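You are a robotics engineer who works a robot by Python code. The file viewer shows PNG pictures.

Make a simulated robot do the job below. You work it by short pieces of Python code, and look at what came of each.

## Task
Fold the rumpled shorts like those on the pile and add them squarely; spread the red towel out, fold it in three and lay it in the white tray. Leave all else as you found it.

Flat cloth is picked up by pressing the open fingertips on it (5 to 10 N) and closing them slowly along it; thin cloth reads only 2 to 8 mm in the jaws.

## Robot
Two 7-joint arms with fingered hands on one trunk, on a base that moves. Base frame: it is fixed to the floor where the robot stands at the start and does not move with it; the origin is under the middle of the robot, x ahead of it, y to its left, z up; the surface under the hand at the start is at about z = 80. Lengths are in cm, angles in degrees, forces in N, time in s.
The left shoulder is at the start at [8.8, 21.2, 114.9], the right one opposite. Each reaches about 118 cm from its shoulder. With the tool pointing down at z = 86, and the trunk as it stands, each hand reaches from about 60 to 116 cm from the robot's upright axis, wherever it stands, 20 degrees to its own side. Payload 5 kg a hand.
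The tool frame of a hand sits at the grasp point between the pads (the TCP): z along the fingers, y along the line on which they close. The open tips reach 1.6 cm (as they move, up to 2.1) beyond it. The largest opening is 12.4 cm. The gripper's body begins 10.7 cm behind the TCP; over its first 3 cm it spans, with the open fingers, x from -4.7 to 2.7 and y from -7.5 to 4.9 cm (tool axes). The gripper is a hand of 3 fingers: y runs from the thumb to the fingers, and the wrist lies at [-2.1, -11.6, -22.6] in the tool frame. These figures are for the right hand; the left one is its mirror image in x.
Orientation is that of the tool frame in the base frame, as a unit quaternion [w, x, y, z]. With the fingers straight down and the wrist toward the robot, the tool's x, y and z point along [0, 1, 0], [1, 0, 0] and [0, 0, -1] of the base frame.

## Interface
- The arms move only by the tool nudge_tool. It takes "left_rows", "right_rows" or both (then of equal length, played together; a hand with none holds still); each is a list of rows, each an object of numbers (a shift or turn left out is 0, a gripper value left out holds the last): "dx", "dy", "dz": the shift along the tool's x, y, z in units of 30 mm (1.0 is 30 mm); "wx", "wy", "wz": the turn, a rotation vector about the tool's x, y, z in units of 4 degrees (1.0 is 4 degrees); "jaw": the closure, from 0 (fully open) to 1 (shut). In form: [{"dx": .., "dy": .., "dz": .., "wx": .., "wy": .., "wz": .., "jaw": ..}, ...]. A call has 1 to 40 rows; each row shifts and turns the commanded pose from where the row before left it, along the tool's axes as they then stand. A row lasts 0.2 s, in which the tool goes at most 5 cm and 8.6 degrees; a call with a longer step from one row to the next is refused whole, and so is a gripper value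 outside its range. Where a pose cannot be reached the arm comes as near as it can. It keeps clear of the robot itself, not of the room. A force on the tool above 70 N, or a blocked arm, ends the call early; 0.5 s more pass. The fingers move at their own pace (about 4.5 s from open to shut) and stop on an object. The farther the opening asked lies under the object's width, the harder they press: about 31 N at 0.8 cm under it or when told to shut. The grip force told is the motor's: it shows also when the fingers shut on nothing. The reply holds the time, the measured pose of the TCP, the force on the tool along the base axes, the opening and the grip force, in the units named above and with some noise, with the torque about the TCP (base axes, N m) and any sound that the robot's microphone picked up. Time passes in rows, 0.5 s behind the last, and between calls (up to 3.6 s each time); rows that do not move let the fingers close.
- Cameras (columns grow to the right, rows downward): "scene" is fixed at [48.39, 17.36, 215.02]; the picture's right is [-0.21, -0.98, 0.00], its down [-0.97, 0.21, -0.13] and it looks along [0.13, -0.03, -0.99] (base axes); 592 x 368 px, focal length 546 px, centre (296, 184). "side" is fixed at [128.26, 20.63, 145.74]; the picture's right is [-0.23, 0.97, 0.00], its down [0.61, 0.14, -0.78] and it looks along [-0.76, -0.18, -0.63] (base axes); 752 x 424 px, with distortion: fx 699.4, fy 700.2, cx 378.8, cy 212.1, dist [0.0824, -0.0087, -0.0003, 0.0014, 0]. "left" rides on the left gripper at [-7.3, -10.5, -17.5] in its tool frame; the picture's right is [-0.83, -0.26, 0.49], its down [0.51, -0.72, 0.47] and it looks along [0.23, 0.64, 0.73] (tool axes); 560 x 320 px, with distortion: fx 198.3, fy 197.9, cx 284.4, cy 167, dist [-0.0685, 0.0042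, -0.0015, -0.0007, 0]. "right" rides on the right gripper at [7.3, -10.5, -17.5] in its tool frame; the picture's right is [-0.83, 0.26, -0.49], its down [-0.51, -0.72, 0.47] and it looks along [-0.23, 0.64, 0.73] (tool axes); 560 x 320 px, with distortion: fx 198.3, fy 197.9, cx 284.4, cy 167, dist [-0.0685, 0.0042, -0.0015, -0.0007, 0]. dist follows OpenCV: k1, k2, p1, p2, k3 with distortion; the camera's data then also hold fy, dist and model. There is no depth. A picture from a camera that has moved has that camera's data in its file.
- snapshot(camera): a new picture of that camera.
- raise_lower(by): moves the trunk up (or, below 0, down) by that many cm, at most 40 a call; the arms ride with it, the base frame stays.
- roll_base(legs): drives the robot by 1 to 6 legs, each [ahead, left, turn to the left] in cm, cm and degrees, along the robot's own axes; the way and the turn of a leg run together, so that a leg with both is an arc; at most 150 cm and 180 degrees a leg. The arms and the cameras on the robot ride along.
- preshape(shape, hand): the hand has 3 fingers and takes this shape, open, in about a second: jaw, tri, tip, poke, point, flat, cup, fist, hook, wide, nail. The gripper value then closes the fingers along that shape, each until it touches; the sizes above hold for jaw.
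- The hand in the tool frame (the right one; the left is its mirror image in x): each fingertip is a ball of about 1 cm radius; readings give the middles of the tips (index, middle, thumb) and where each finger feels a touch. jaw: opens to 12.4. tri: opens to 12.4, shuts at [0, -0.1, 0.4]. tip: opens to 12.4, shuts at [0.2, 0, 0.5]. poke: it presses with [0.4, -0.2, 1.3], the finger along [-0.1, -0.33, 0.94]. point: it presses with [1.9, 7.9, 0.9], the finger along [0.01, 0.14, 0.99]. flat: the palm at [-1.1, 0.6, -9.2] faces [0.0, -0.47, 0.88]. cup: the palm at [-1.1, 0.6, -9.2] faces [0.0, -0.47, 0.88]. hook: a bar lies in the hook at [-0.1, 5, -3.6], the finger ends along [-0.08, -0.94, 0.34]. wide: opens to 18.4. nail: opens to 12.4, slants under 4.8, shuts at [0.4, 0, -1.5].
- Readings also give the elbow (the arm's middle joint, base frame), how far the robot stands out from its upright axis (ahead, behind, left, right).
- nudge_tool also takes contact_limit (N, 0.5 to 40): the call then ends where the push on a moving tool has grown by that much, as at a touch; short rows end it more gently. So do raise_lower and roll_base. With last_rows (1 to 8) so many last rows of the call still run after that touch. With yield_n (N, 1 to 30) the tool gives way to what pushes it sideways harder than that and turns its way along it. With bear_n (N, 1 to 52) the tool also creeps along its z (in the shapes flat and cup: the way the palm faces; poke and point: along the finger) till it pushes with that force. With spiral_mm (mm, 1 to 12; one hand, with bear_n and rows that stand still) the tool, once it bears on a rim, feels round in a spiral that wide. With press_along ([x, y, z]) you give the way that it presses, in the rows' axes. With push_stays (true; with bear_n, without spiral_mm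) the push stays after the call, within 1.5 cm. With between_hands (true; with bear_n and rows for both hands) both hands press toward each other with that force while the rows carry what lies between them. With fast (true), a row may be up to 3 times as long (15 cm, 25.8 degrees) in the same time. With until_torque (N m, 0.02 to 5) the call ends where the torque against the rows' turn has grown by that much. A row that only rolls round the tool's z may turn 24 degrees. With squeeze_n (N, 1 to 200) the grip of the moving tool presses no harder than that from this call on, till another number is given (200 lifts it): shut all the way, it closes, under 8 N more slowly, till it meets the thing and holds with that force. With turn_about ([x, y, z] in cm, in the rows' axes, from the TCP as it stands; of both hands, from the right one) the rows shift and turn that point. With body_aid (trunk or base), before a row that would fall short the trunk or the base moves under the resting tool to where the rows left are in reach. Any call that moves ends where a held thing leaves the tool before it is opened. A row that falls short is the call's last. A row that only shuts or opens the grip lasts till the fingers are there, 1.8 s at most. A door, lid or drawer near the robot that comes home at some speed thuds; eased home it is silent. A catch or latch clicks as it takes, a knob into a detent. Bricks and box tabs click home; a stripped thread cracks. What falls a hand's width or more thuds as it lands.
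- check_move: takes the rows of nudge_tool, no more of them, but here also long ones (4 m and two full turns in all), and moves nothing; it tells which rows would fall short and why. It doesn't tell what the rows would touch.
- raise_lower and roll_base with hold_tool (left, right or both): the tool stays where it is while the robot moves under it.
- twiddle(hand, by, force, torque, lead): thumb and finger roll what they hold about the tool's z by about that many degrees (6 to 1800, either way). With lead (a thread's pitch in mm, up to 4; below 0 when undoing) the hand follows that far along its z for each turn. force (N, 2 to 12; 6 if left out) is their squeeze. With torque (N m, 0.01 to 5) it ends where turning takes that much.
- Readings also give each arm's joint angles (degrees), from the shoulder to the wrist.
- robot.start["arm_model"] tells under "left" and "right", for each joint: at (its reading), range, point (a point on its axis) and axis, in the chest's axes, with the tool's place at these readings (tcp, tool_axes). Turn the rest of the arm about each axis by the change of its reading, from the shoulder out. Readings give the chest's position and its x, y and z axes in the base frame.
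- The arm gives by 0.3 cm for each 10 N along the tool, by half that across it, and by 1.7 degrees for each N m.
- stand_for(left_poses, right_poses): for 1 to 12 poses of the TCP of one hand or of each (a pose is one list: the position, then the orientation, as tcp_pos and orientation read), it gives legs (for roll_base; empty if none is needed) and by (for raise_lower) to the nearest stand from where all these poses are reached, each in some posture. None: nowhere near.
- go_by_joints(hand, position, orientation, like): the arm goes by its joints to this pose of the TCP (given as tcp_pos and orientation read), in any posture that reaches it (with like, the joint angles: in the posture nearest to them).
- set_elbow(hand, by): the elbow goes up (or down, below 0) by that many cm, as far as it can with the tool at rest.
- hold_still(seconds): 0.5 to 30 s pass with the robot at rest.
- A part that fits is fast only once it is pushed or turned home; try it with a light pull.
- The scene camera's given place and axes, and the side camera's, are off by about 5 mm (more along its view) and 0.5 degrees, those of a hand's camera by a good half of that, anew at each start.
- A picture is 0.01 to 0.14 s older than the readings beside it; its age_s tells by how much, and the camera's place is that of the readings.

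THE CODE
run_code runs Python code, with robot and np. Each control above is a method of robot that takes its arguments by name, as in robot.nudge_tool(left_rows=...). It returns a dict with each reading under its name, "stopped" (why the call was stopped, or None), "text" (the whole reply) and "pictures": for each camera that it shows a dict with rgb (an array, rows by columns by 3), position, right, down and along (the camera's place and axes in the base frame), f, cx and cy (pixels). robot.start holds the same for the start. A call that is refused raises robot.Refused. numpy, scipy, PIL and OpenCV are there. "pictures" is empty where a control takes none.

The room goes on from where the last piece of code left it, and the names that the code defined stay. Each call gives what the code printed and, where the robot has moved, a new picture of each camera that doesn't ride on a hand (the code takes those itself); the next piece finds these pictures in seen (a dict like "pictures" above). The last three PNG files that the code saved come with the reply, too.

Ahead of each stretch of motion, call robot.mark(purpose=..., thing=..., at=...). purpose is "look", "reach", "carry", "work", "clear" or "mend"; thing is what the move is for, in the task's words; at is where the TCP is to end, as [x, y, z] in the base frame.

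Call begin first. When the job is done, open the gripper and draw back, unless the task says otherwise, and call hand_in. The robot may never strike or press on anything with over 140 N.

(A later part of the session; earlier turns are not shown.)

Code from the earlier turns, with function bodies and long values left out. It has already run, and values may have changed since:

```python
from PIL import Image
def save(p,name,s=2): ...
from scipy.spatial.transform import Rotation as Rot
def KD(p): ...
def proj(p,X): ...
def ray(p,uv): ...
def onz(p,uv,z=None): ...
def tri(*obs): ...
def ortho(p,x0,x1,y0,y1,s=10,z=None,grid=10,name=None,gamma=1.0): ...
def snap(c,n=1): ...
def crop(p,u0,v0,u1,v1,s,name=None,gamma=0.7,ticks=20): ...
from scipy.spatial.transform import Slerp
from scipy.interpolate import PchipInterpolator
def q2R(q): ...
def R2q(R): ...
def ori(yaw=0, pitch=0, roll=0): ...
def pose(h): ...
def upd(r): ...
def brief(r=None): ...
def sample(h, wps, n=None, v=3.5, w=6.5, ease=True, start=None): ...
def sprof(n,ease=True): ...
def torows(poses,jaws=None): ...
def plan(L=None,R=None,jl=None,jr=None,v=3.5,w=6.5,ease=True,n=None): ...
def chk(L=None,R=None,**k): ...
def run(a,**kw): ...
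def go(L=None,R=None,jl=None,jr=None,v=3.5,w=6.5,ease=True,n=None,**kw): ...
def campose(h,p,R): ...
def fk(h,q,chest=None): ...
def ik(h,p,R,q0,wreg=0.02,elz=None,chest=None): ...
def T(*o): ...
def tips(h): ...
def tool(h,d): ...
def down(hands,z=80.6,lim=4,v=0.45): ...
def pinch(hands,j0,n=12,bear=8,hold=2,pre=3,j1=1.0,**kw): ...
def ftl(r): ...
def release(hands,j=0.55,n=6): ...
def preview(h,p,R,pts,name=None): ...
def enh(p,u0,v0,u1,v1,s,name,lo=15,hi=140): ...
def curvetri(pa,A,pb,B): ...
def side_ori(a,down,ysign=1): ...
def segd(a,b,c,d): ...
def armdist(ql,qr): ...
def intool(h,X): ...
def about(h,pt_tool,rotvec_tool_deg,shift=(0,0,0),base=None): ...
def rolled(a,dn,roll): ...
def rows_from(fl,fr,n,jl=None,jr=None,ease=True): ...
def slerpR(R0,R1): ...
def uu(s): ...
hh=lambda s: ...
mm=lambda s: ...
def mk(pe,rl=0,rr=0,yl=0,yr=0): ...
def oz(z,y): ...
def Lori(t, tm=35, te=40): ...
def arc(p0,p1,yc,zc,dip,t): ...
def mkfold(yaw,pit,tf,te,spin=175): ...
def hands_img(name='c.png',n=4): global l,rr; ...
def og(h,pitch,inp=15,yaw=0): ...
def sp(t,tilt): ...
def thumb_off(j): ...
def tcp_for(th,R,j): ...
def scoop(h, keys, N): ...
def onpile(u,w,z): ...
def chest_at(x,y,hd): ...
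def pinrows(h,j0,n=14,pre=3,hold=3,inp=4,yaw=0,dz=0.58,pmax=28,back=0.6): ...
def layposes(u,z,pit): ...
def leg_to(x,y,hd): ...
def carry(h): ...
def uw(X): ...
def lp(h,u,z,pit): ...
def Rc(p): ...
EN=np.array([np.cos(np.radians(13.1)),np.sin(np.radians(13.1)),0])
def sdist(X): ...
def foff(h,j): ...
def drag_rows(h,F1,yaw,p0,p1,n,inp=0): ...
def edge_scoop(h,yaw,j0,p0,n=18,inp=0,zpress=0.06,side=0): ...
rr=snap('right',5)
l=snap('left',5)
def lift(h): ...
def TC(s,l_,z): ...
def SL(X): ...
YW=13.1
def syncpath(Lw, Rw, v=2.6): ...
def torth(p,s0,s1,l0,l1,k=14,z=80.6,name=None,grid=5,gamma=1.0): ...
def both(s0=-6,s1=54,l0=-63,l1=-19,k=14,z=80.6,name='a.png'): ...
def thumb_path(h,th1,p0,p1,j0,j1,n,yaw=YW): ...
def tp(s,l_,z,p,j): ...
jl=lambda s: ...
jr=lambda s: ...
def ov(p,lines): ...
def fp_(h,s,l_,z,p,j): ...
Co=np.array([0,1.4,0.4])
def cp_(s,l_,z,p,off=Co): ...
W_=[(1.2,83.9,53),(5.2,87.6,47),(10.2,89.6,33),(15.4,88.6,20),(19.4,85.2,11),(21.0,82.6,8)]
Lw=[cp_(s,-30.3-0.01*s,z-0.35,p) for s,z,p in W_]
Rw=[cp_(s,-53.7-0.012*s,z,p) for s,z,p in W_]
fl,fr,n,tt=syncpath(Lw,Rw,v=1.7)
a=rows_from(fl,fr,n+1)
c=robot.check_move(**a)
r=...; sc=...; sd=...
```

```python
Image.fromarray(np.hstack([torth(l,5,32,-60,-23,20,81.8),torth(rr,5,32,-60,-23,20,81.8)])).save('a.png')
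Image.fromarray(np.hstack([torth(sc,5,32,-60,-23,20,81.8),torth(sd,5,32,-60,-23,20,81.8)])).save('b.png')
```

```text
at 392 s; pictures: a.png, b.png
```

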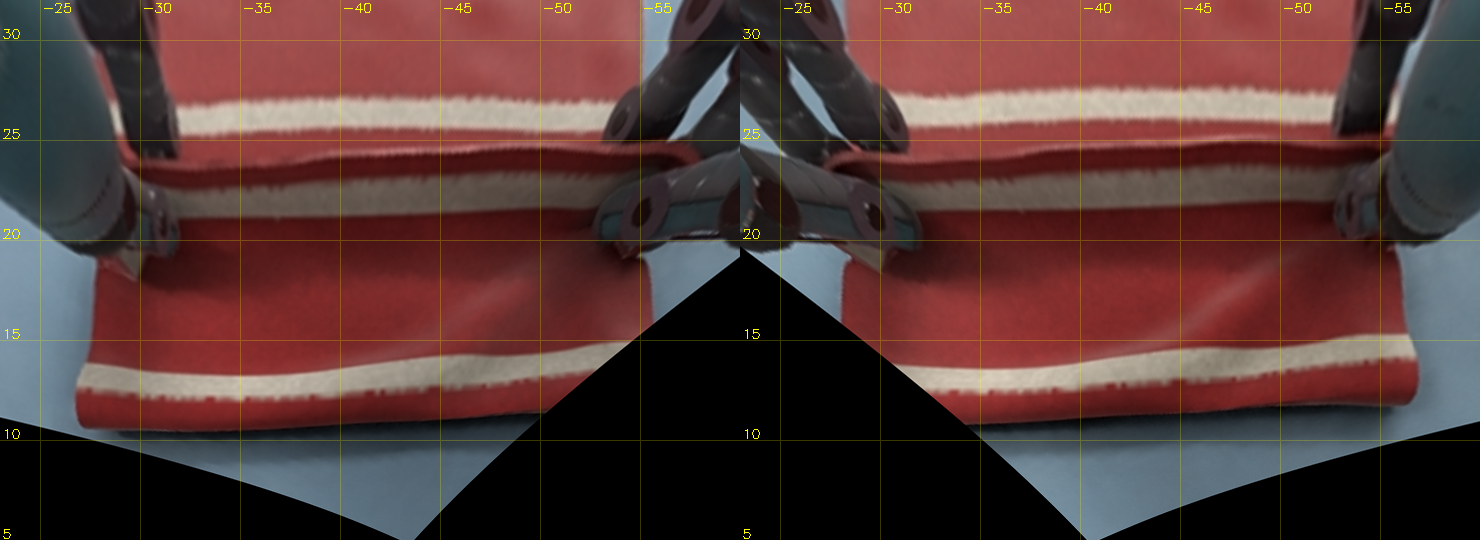

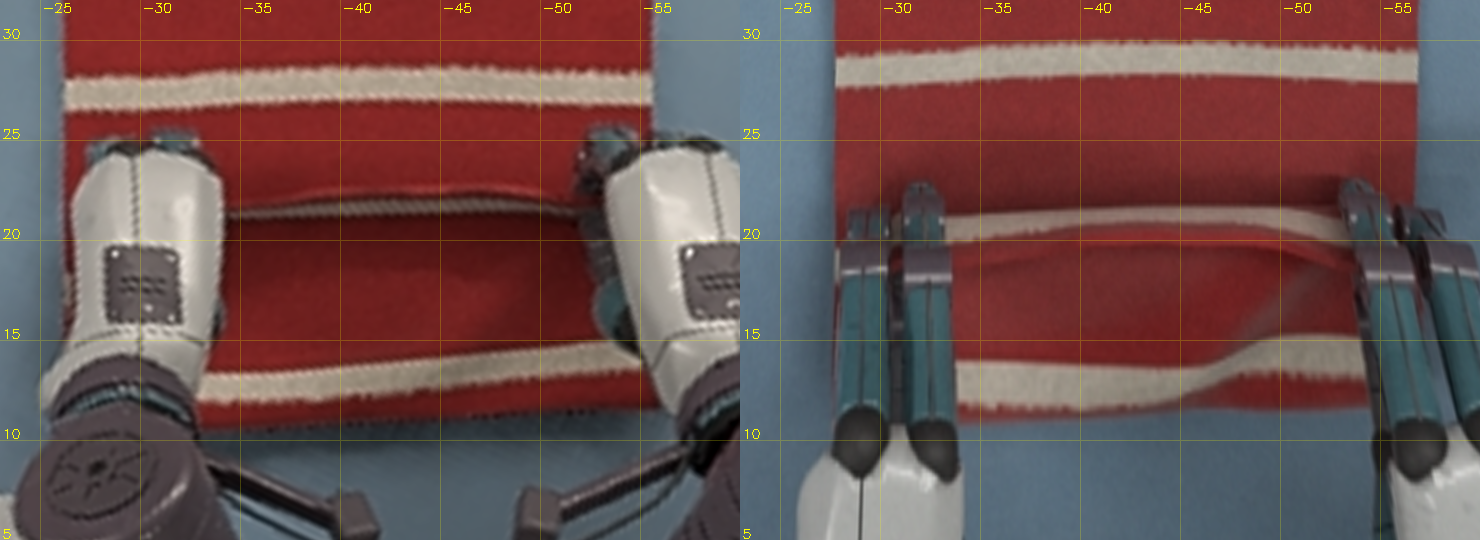

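```python
def tq(s,l_,z,p): return (TC(s,l_,z),ori(YW,p))
Lw=[tq(20.3,-30.4,82.4,7),tq(21.4,-30.4,83.0,4),tq(22.0,-30.4,84.3,4),tq(18.5,-30.8,86.0,8),tq(11.8,-31.2,85.6,10)]
Rw=[tq(18.8,-54.0,82.7,7),tq(20.4,-54.0,83.4,4),tq(21.6,-54.0,84.7,4),tq(18.5,-53.6,86.3,8),tq(11.8,-53.2,85.9,10)]
def timed(h,wps,ts):
    P=[pose(h)[0]]+[np.array(p) for p,_ in wps]; Rs=[pose(h)[1]]+[R for _,R in wps]; tt=np.r_[0,ts]
    fp=PchipInterpolator(tt,np.array(P)); fr_=Slerp(tt,Rot.from_matrix(np.array(Rs)))
    return [(fp(t),fr_(t).as_matrix()) for t in range(int(tt[-1])+1)]
def trows(Lw,Rw,ts,jt=None,jv=None,jvr=None):
    out={}
    for h,w,jj in (('left',Lw,jv),('right',Rw,jv if jvr is None else jvr)):
        if w is None: continue
        ps=timed(h,w,ts); js=None if jj is None else [float(np.interp(t,jt,jj)) for t in range(1,len(ps))]
        out[h+'_rows']=torows(ps,js)
    mx=max(np.linalg.norm([r['dx'],r['dy'],r['dz']])*3 for x in out.values() for r in x); mw=max(np.linalg.norm([r['wx'],r['wy'],r['wz']])*4 for x in out.values() for r in x)
    print('max step',round(mx,2),'max turn',round(mw,2)); return out
a=trows(Lw,Rw,[3,9,14,17,22],[0,3,4,12,22],[1,1,.9,.55,.55]); c=robot.check_move(**a); print(c['text'][:100])
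robot.mark(purpose='clear',thing='red towel (first fold)',at=list(map(float,Rw[-1][0].round(1))))
r=run(a); brief(r)
for h in ['left','right']: print(h,SL(pose(h)[0]),SL(tips(h)).tolist(),r.get(h+'_touch'))
sd=snap('side',4); sc=snap('scene',4); both(0,46,z=81,k=16); hands_img('c.png')
```

```text
max step 1.6 max turn 1.33
every row is in reach
left fingertips at the last pose, as now bent (base frame): [[61.8, 6.2, 85.7]
t 397.2 stopped: None
  left [58.94, 6.33, 85.57] z [ 0.17  0.04 -0.98] y [0.96 0.22 0.17] F [0.7, -0.6, 0.0] w 5.45 g 0.0 J [94.4, 45.8, -71.2, 126.5, 27.7, -86.2, 73.2] el [20.3, 42.09, 99.48]
  right [63.94, -15.19, 85.84] z [ 0.17  0.03 -0.99] y [0.96 0.22 0.17] F [-0.1, 0.1, 0.1] w 5.4 g 0.2 J [103.5, 51.6, -81.2, 127.5, 31.2, -81.0, 78.2] el [44.8, -64.69, 105.3]
left [ 11.8 -31.2  85.6] [[15.5, -32.1, 85.7], [15.4, -29.6, 85.7], [8.0, -31.2, 84.6]] None
right [ 11.8 -53.2  85.8] [[15.6, -52.3, 86.0], [15.5, -54.8, 86.0], [8.0, -53.2, 84.9]] None
at 397 s; pictures: scene, side, a.png, c.png
```

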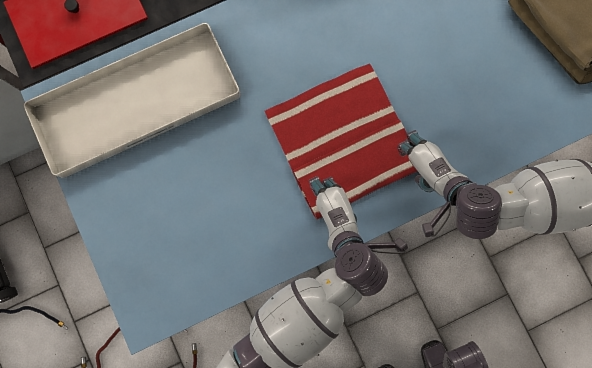

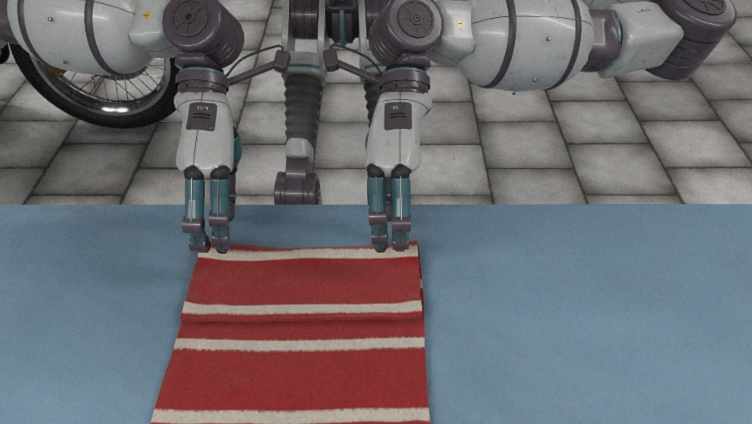

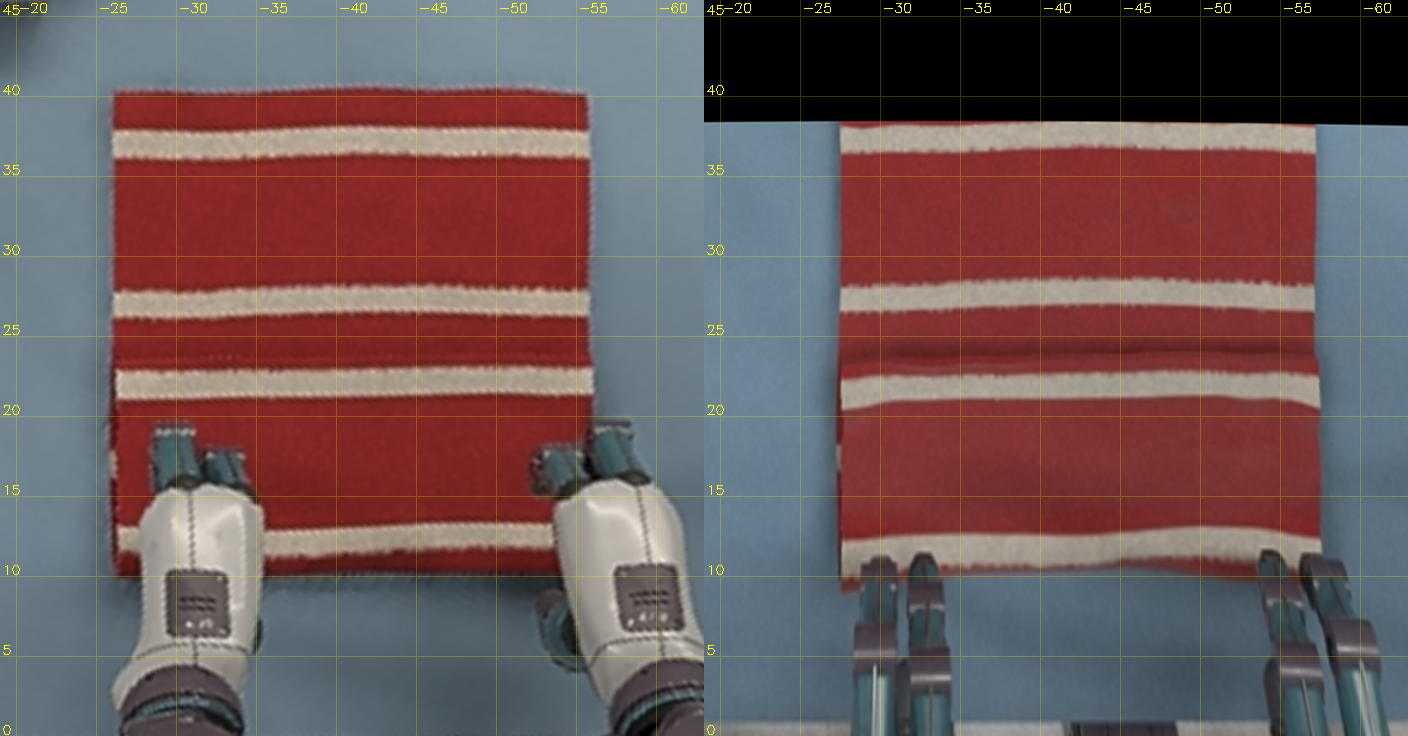

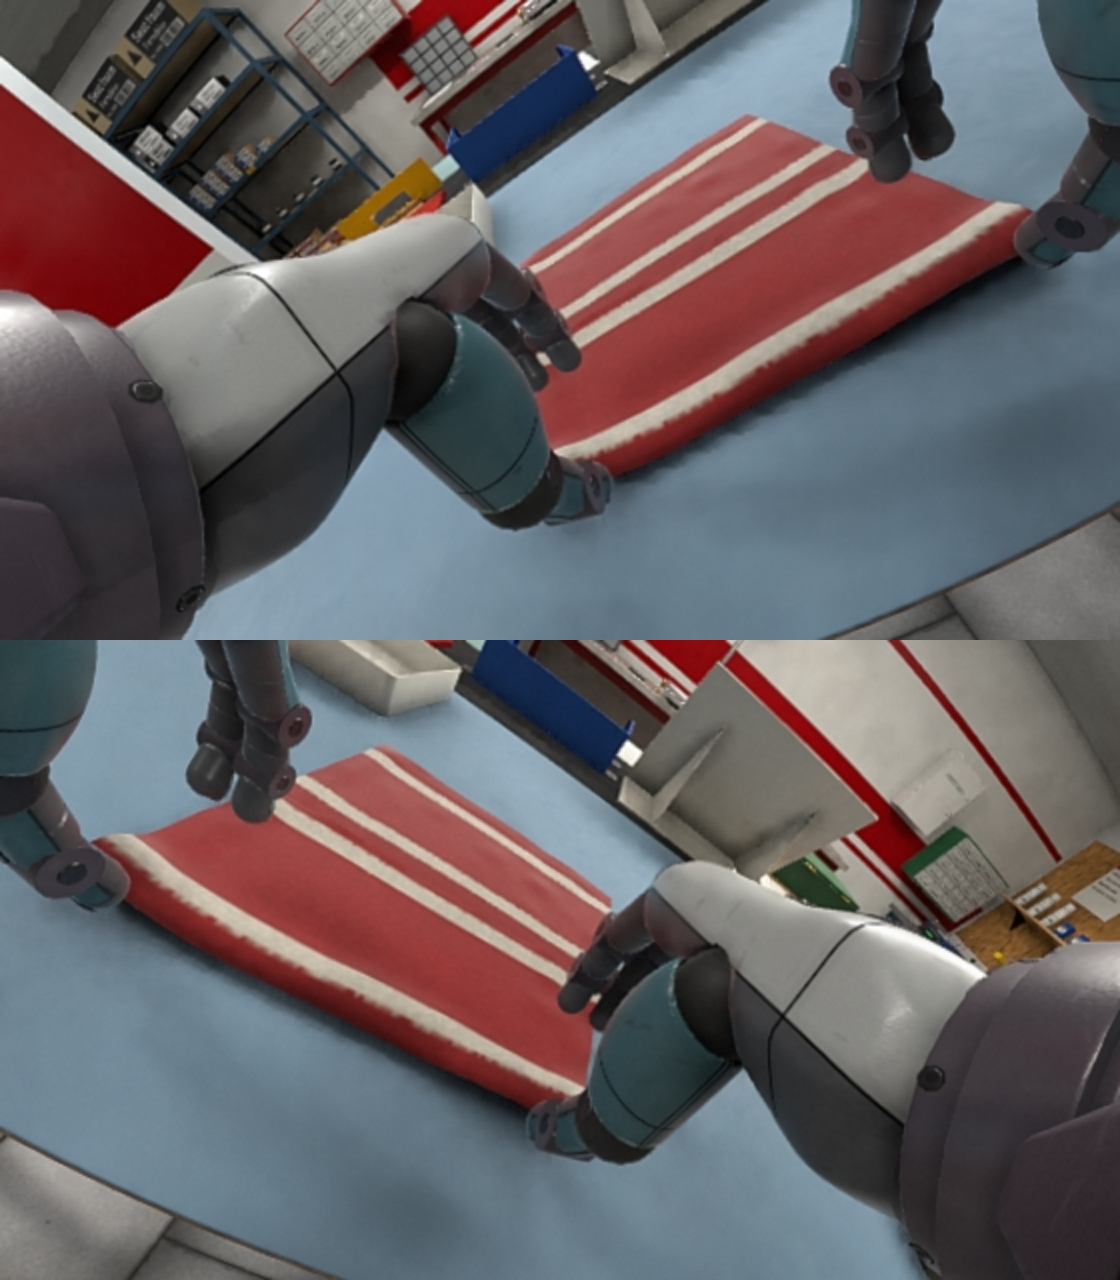

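```python
def pin2(h,j0,n=14,pre=4,hold=4,dz=0.31,pmin=5,pmax=20,back=0.4):
    p0,R0=pose(h); yf=lambda j:1.0+6.1*(1-j)
    F=p0+R0@np.array([0,yf(j0),0.5]); ps=[(p0,R0)]; js=[]
    for i,j in enumerate(np.linspace(j0,1,n+1)[1:]):
        pit=float(np.clip(np.degrees(np.arcsin(min(1,dz/yf(j)))),pmin,pmax)); R=ori(YW,pit)
        ps.append((F-np.r_[EN[:2],0]*back*(i+1)/n-R@np.array([0,yf(j),0.5]),R)); js.append(float(j))
    return [{'jaw':j0}]*pre+torows(ps,js)+[{'jaw':1.0}]*hold
Lw=[fp_('left',14.2,-30.85,83.8,6,.55),fp_('left',14.0,-30.85,81.75,5,.55)]
Rw=[fp_('right',14.2,-53.55,84.1,6,.55),fp_('right',14.0,-53.55,82.15,5,.55)]
a=trows(Lw,Rw,[3,7],[0,7],[.55,.55]); c=robot.check_move(**a); print(c['text'][:400])
robot.mark(purpose='reach',thing='red towel (folded edge)',at=list(map(float,Rw[-1][0].round(1))))
r=run(a); brief(r)
for h in ['left','right']: print(h,SL(pose(h)[0]),SL(tips(h)).tolist(),r.get(h+'_touch'))
hands_img('c.png')
```

```text
max step 0.84 max turn 1.32
every row is in reach
left fingertips at the last pose, as now bent (base frame): [[61.3, 5.9, 81.7], [60.7, 8.3, 81.7], [53.8, 5.1, 81.2]]
right fingertips at the last pose, as now bent (base frame): [[65.9, -13.8, 82.2], [66.4, -16.2, 82.1], [58.7, -16.4, 81.7]]
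t 398.9 stopped: None
  left [57.46, 5.88, 81.94] z [ 0.08  0.02 -1.  ] y [0.97 0.23 0.09] F [0.7, -0.3, 1.5] w 5.45 g 0.0 J [92.9, 45.7, -72.2, 125.4, 30.5, -85.9, 73.3] el [20.02, 41.9, 98.41]
  right [62.48, -15.48, 82.34] z [ 0.09  0.02 -1.  ] y [0.97 0.22 0.09] F [0.0, -0.2, 1.1] w 5.4 g 0.1 J [101.2, 51.4, -81.4, 126.6, 33.4, -80.5, 77.8] el [44.4, -64.71, 103.79]
left [ 10.2 -31.3  81.9] [[14.0, -32.1, 81.8], [13.8, -29.7, 81.7], [6.5, -31.3, 81.3]] None
right [ 10.3 -53.2  82.3] [[14.1, -52.3, 82.2], [14.0, -54.8, 82.2], [6.4, -53.1, 81.7]] None
at 399 s; pictures: scene, side, c.png
```

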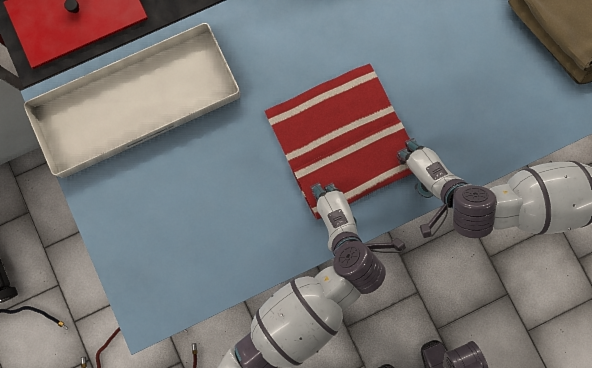

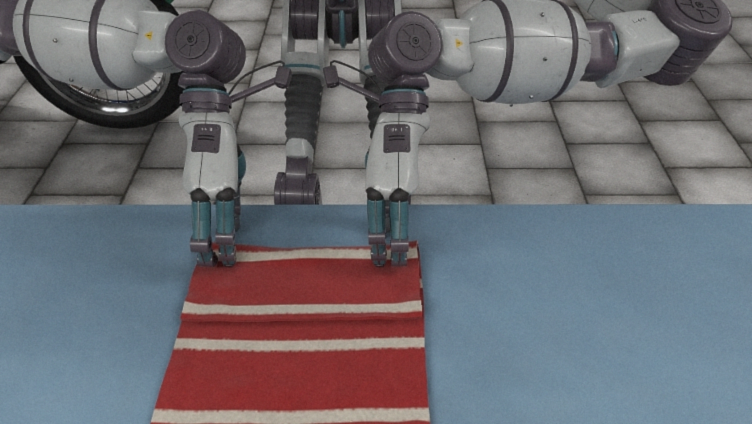

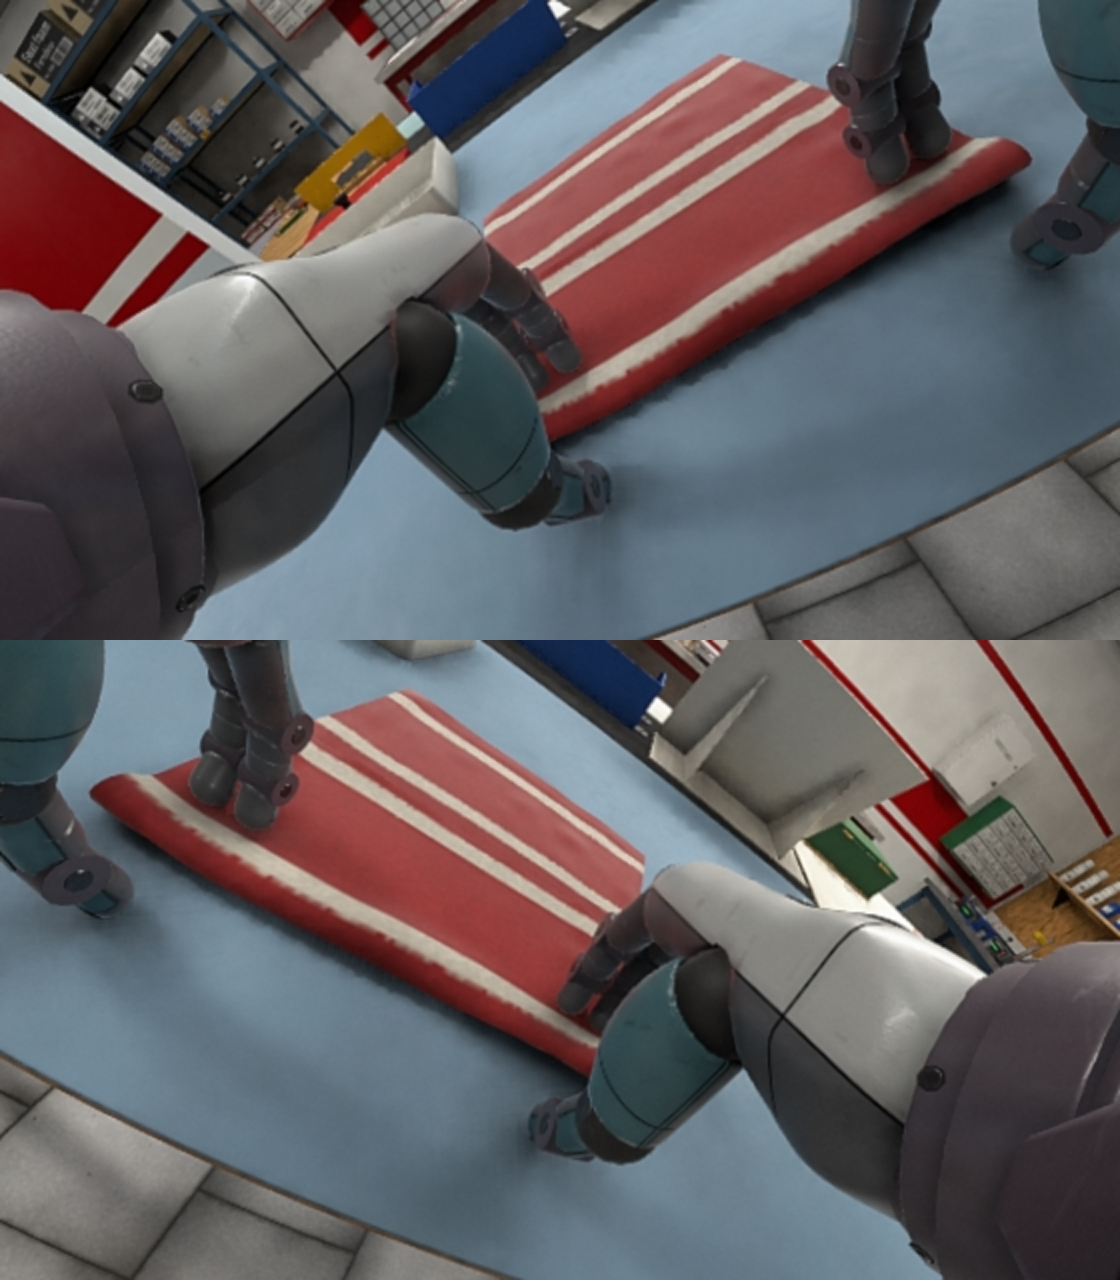

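```python
a={h+'_rows':pin2(h,0.55) for h in ['left','right']}
r=upd(robot.nudge_tool(**a,bear_n=5)); brief(r)
for h in ['left','right']: print(h,SL(pose(h)[0]),SL(tips(h)).tolist(),r[h+'_fingertips'],r.get(h+'_touch'))
sd=snap('side',4); sc=snap('scene',4); both(0,46,z=81,k=16); hands_img('c.png')
```

```text
t 403.8 stopped: None
  left [59.64, 6.26, 81.63] z [ 0.3   0.07 -0.95] y [0.93 0.22 0.31] F [0.4, -2.3, 5.5] w 0.67 g 31.2 J [89.0, 46.2, -74.0, 126.7, 12.7, -81.7, 76.8] el [18.4, 41.91, 96.3]
  right [64.67, -14.95, 81.96] z [ 0.3   0.07 -0.95] y [0.93 0.22 0.31] F [-1.0, 0.0, 4.1] w 1.13 g 31.1 J [96.8, 51.7, -82.6, 127.9, 15.2, -78.1, 82.0] el [43.4, -65.07, 101.5]
left [ 12.5 -31.4  81.6] [[14.1, -32.0, 81.6], [13.7, -29.9, 81.7], [12.1, -31.6, 81.4]] [[-0.7, 1.57, 0.5], [1.52, 1.18, 0.27], [-0.14, -0.41, 0.09]] None
right [ 12.5 -53.2  82. ] [[14.3, -52.3, 82.0], [14.1, -54.6, 82.0], [12.1, -52.9, 81.8]] [[0.86, 1.71, 0.53], [-1.47, 1.5, 0.44], [0.26, -0.43, 0.02]] None
at 404 s; pictures: scene, side, a.png, c.png
```

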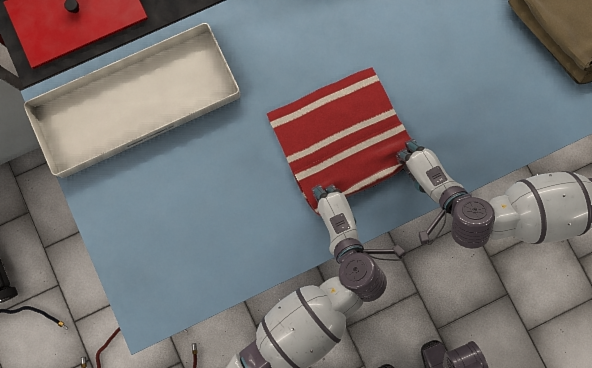

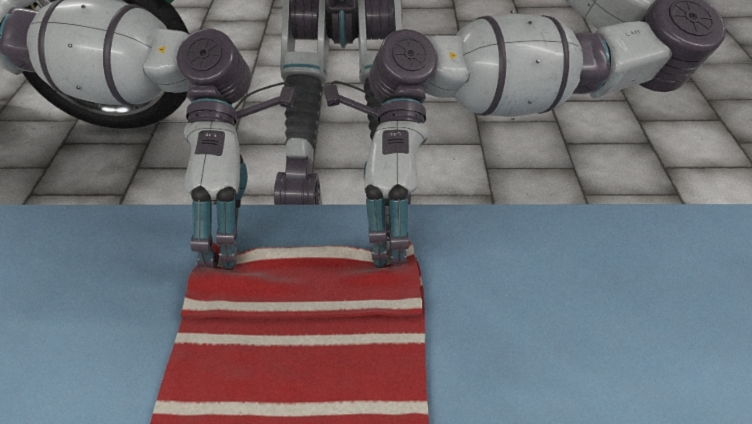

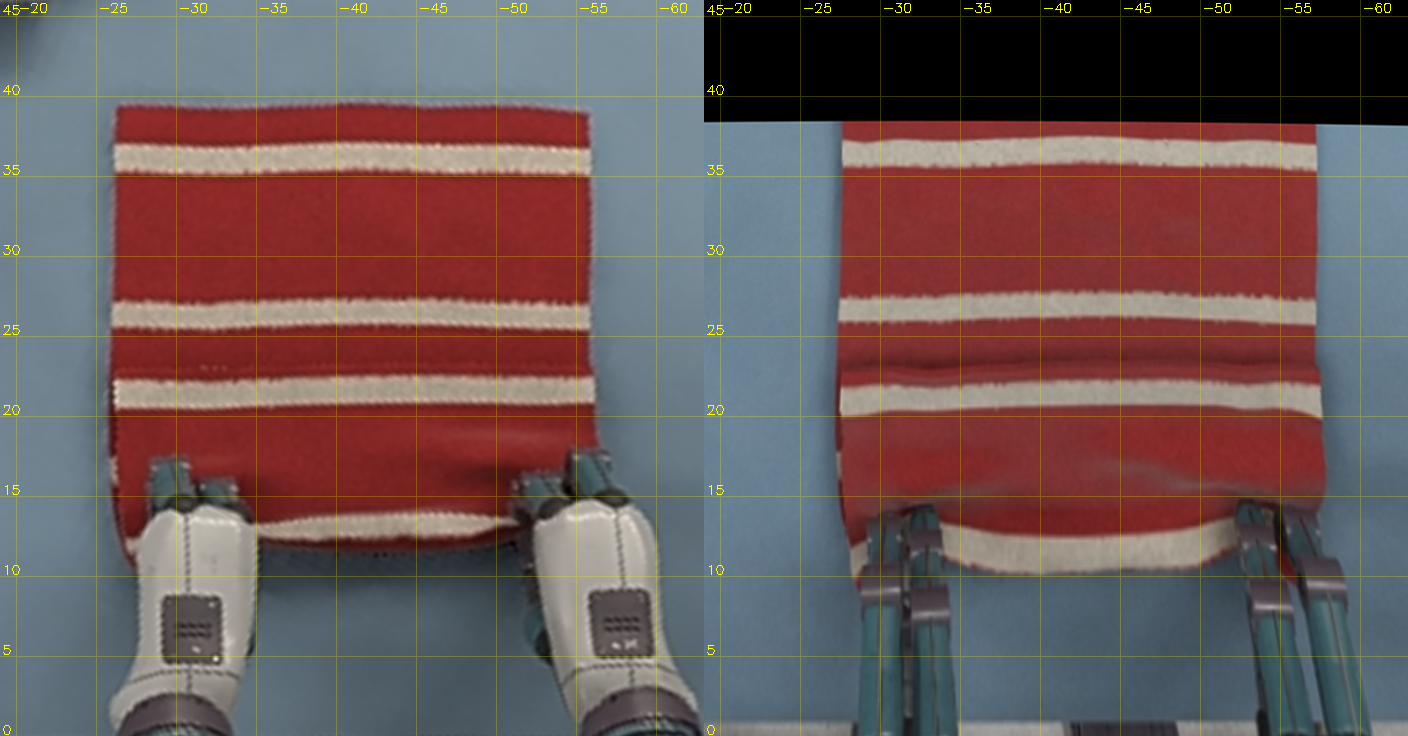

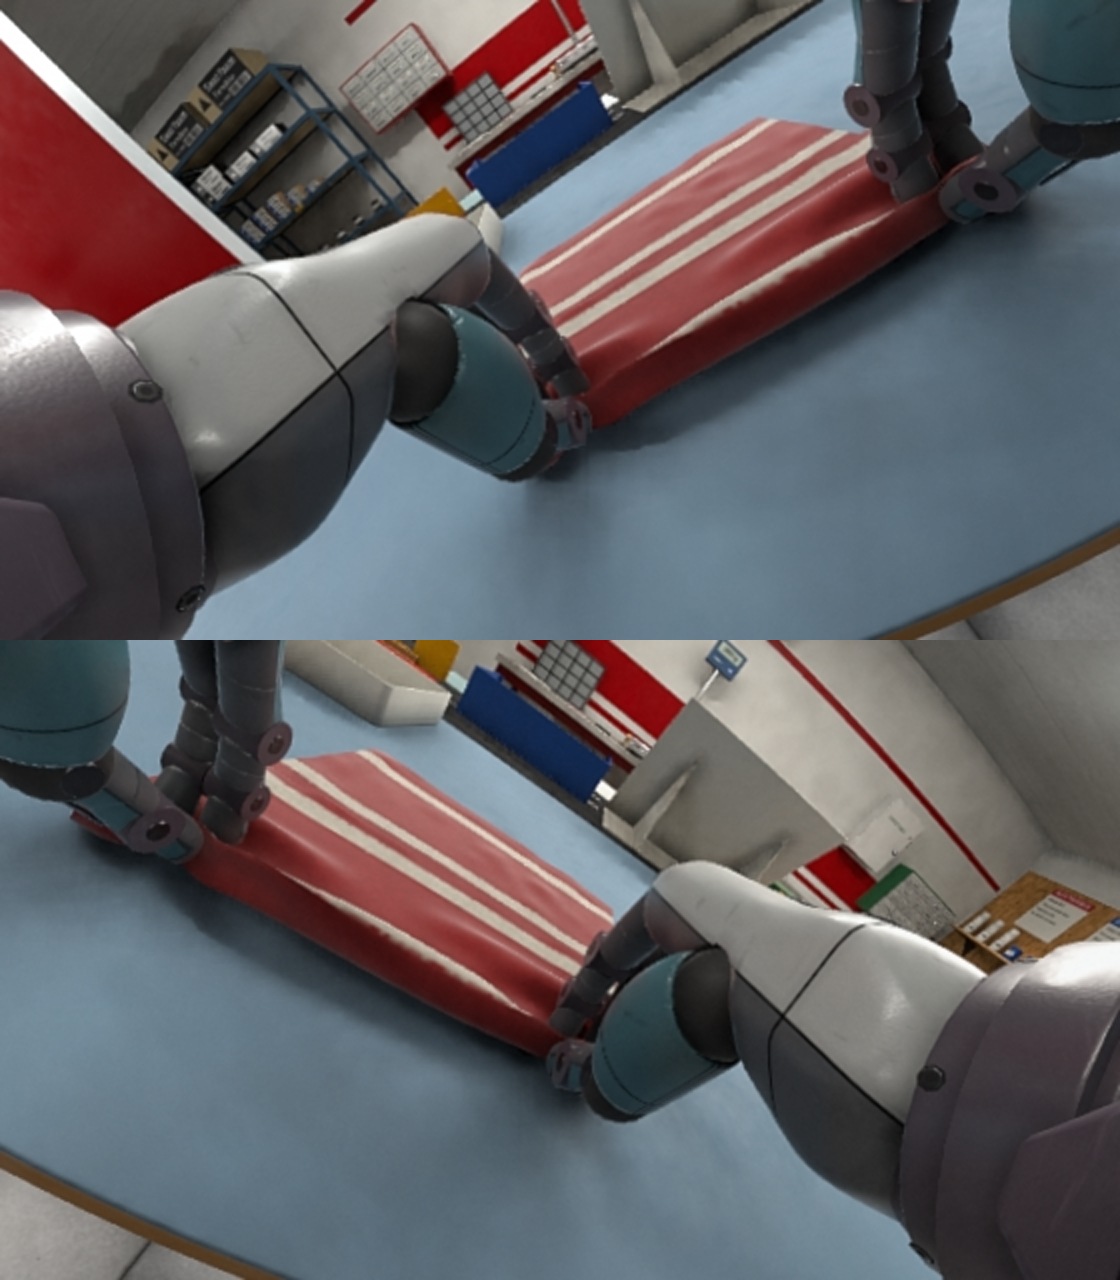

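```python
Co=np.array([0,0.55,0.3])
for h in ['left','right']: print(SL(pose(h)[0]+pose(h)[1]@Co))
W_=[(14.4,86.3,22),(18.2,90.8,22),(24.4,93.2,14),(30.4,91.1,6),(34.2,86.6,2),(35.5,83.1,0)]
Lw=[cp_(s,-31.35,z-0.35,p,Co) for s,z,p in W_]; Rw=[cp_(s,-53.2,z,p,Co) for s,z,p in W_]
fl,fr,n,tt=syncpath(Lw,Rw,v=1.7); print(n)
a=rows_from(fl,fr,n+1); c=robot.check_move(**a); print(c['text'])
if 'every row' in c['text']:
    robot.mark(purpose='work',thing='red towel (second fold)',at=list(map(float,Rw[-1][0].round(1))))
    r=run(a); brief(r)
    for h in ['left','right']: print(h,SL(pose(h)[0]),SL(tips(h)).tolist(),r.get(h+'_touch'))
    sd=snap('side',4); sc=snap('scene',4); both(10,46,z=81.4,k=16); hands_img('c.png')
    Image.fromarray(np.hstack([torth(l,18,45,-60,-23,20,81.8),torth(rr,18,45,-60,-23,20,81.8)])).save('b.png')
```

```text
[ 13.1 -31.4  81.5]
[ 13.2 -53.2  81.8]
22
max step 1.64 max turn 1.95
every row is in reach
left fingertips at the last pose, as now bent (base frame): [[83.3, 11.3, 82.2], [82.4, 13.5, 82.4], [81.2, 11.4, 82.6]]
right fingertips at the last pose, as now bent (base frame): [[87.9, -8.6, 82.7], [88.3, -10.9, 82.8], [86.1, -9.7, 83.2]]
t 409.0 stopped: None
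  left [81.56, 11.54, 83.01] z [ 0. -0. -1.] y [ 0.97  0.23 -0.  ] F [0.6, -1.8, 4.5] w 0.58 g 31.1 J [101.8, 29.4, -68.8, 81.9, 42.8, -72.4, 50.1] el [31.6, 33.1, 101.01]
  right [86.46, -9.88, 83.27] z [ 0.  0. -1.] y [0.97 0.23 0.  ] F [-0.4, 0.4, 1.8] w 0.79 g 30.5 J [107.4, 34.3, -77.7, 83.4, 48.2, -67.8, 53.2] el [51.31, -51.6, 105.0]
left [ 35.  -31.2  83. ] [[36.5, -31.9, 82.5], [36.1, -29.6, 82.7], [34.6, -31.4, 82.9]] None
right [ 34.9 -53.2  83.3] [[36.4, -52.3, 82.7], [36.2, -54.8, 83.0], [34.4, -53.1, 83.2]] None
at 409 s; pictures: scene, side, a.png, c.png, b.png
```

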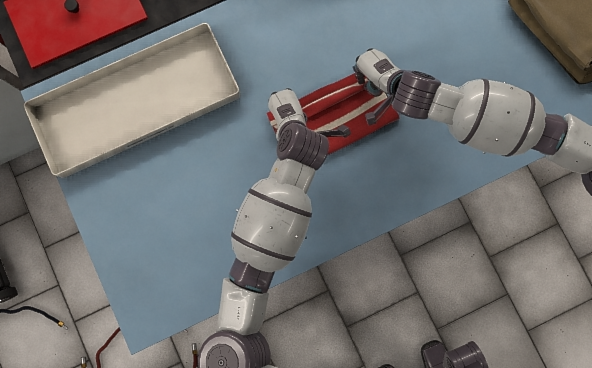

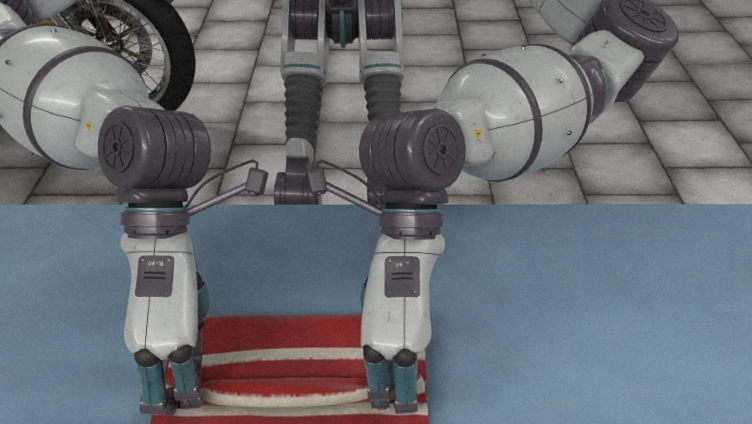

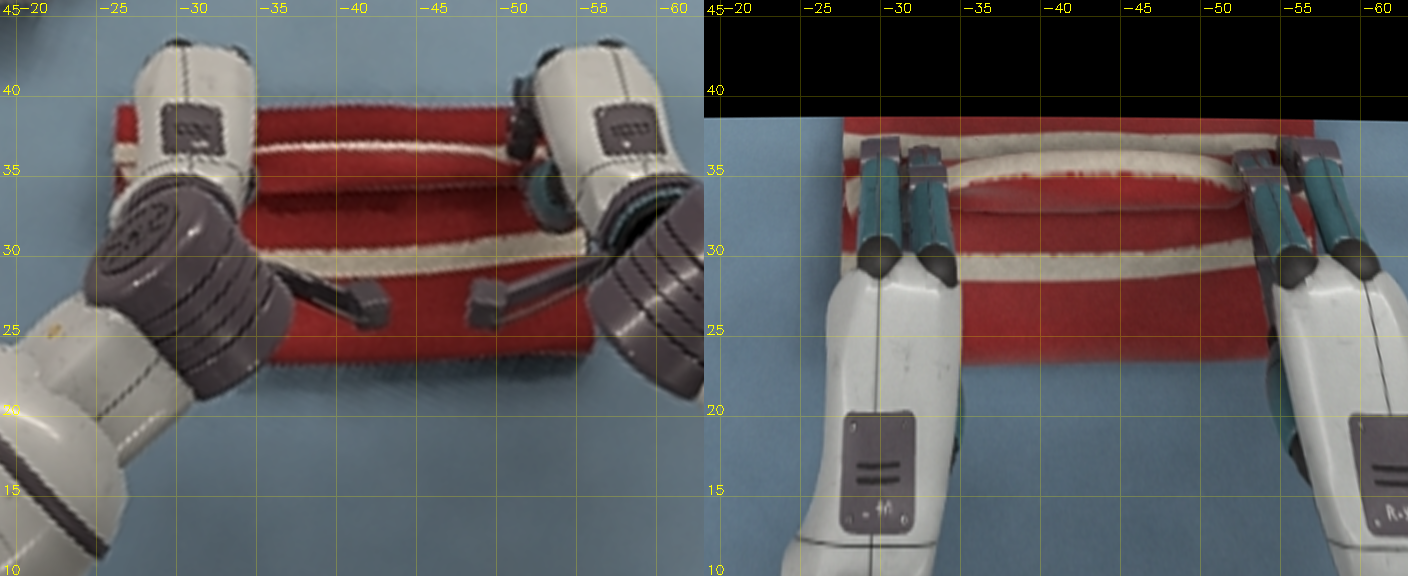

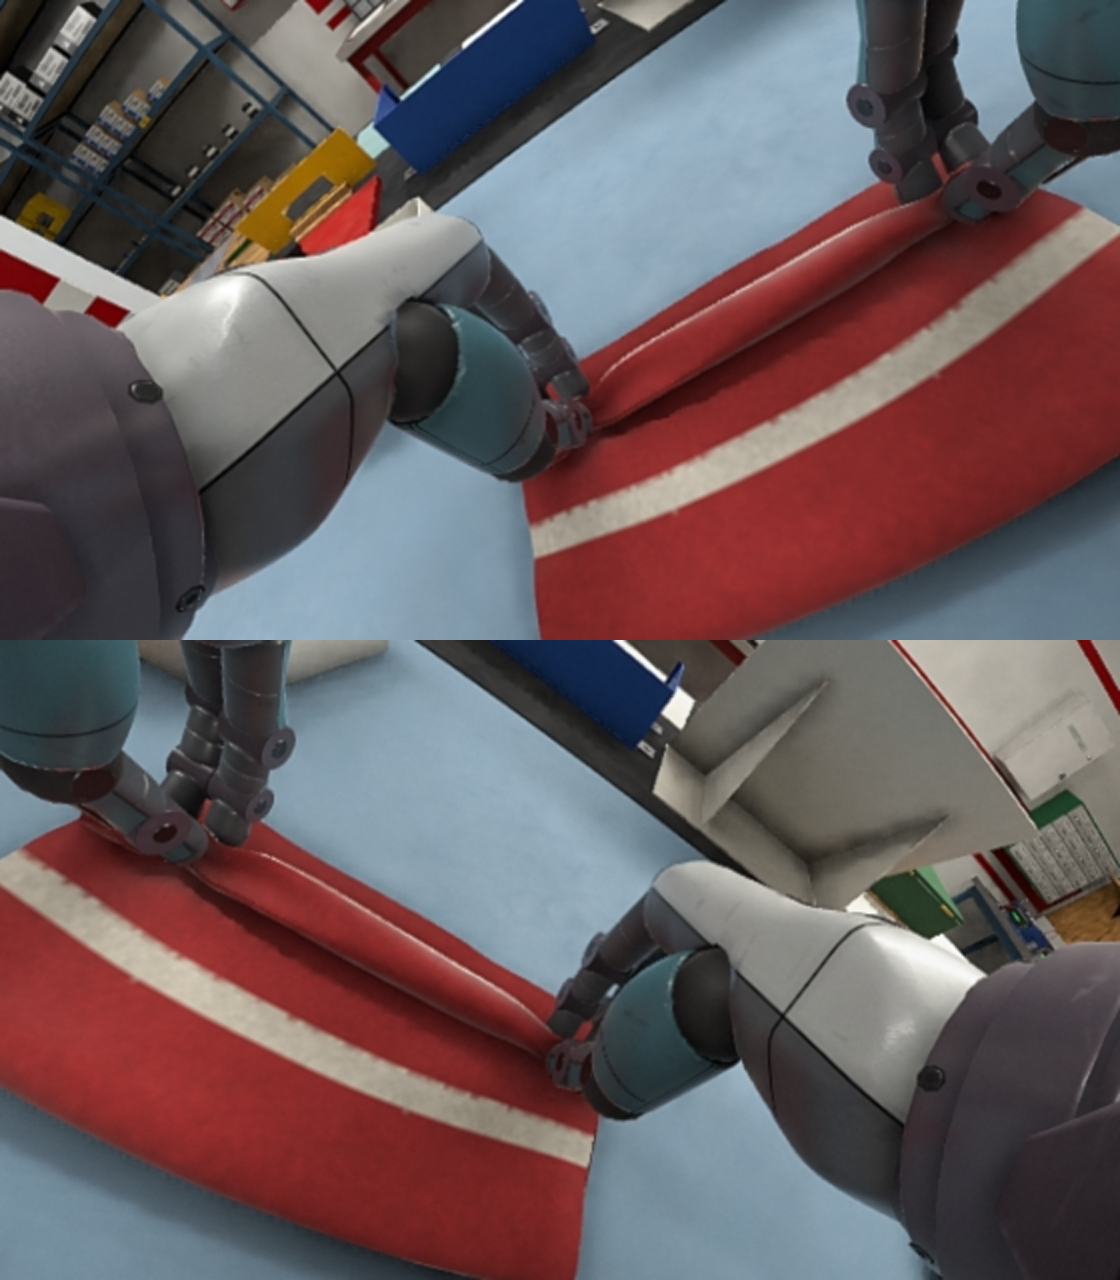

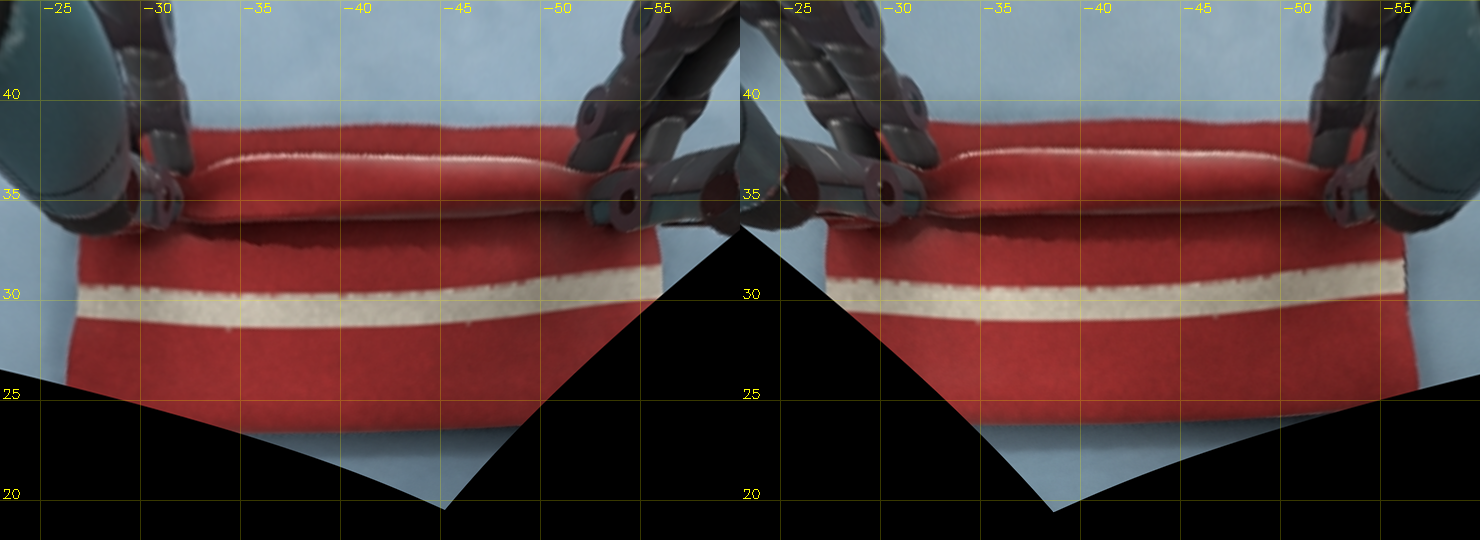

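```python
Lw=[tq(37.7,-31.2,83.6,0),tq(38.8,-31.2,84.0,0),tq(39.6,-31.2,85.2,2),tq(36.5,-31.5,87.3,5),tq(26.5,-31.8,87.0,6)]
Rw=[tq(36.6,-53.2,83.7,0),tq(38.0,-53.2,84.2,0),tq(39.2,-53.2,85.4,2),tq(36.5,-53.2,87.5,5),tq(26.5,-53.2,87.3,6)]
a=trows(Lw,Rw,[4,10,15,18,24],[0,4,5,13,24],[1,1,.9,.5,.45]); c=robot.check_move(**a); print(c['text'][:100])
robot.mark(purpose='work',thing='red towel (second fold)',at=list(map(float,Rw[0][0].round(1))))
r=run({k:v[:18] for k,v in a.items()}); brief(r)
for h in ['left','right']: print(h,SL(pose(h)[0]),SL(tips(h)).tolist(),r.get(h+'_touch'))
sd=snap('side',4); sc=snap('scene',4); both(10,46,z=81.4,k=16); hands_img('c.png')
Image.fromarray(np.hstack([torth(l,18,45,-60,-23,20,81.8),torth(rr,18,45,-60,-23,20,81.8)])).save('b.png')
```

```text
max step 2.1 max turn 1.0
every row is in reach
left fingertips at the last pose, as now bent (base frame): [[75.2, 8.8, 86.4]
t 413.2 stopped: None
  left [83.18, 11.75, 87.02] z [ 0.08  0.02 -1.  ] y [0.97 0.23 0.09] F [0.7, -0.6, -0.1] w 6.39 g 0.0 J [103.6, 29.5, -68.4, 83.3, 39.8, -71.8, 51.3] el [31.99, 33.4, 102.38]
  right [88.08, -9.48, 87.36] z [ 0.09  0.02 -1.  ] y [0.97 0.23 0.09] F [0.5, 0.4, 0.5] w 6.35 g 0.1 J [109.7, 34.9, -77.7, 84.8, 45.8, -66.7, 54.7] el [51.5, -52.0, 106.71]
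left [ 36.6 -31.4  87. ] [[40.7, -32.2, 86.9], [40.9, -29.8, 86.8], [32.5, -31.3, 86.3]] None
right [ 36.6 -53.2  87.4] [[40.8, -52.2, 87.2], [40.8, -54.7, 87.2], [32.4, -53.2, 86.6]] None
at 413 s; pictures: scene, side, a.png, c.png, b.png
```

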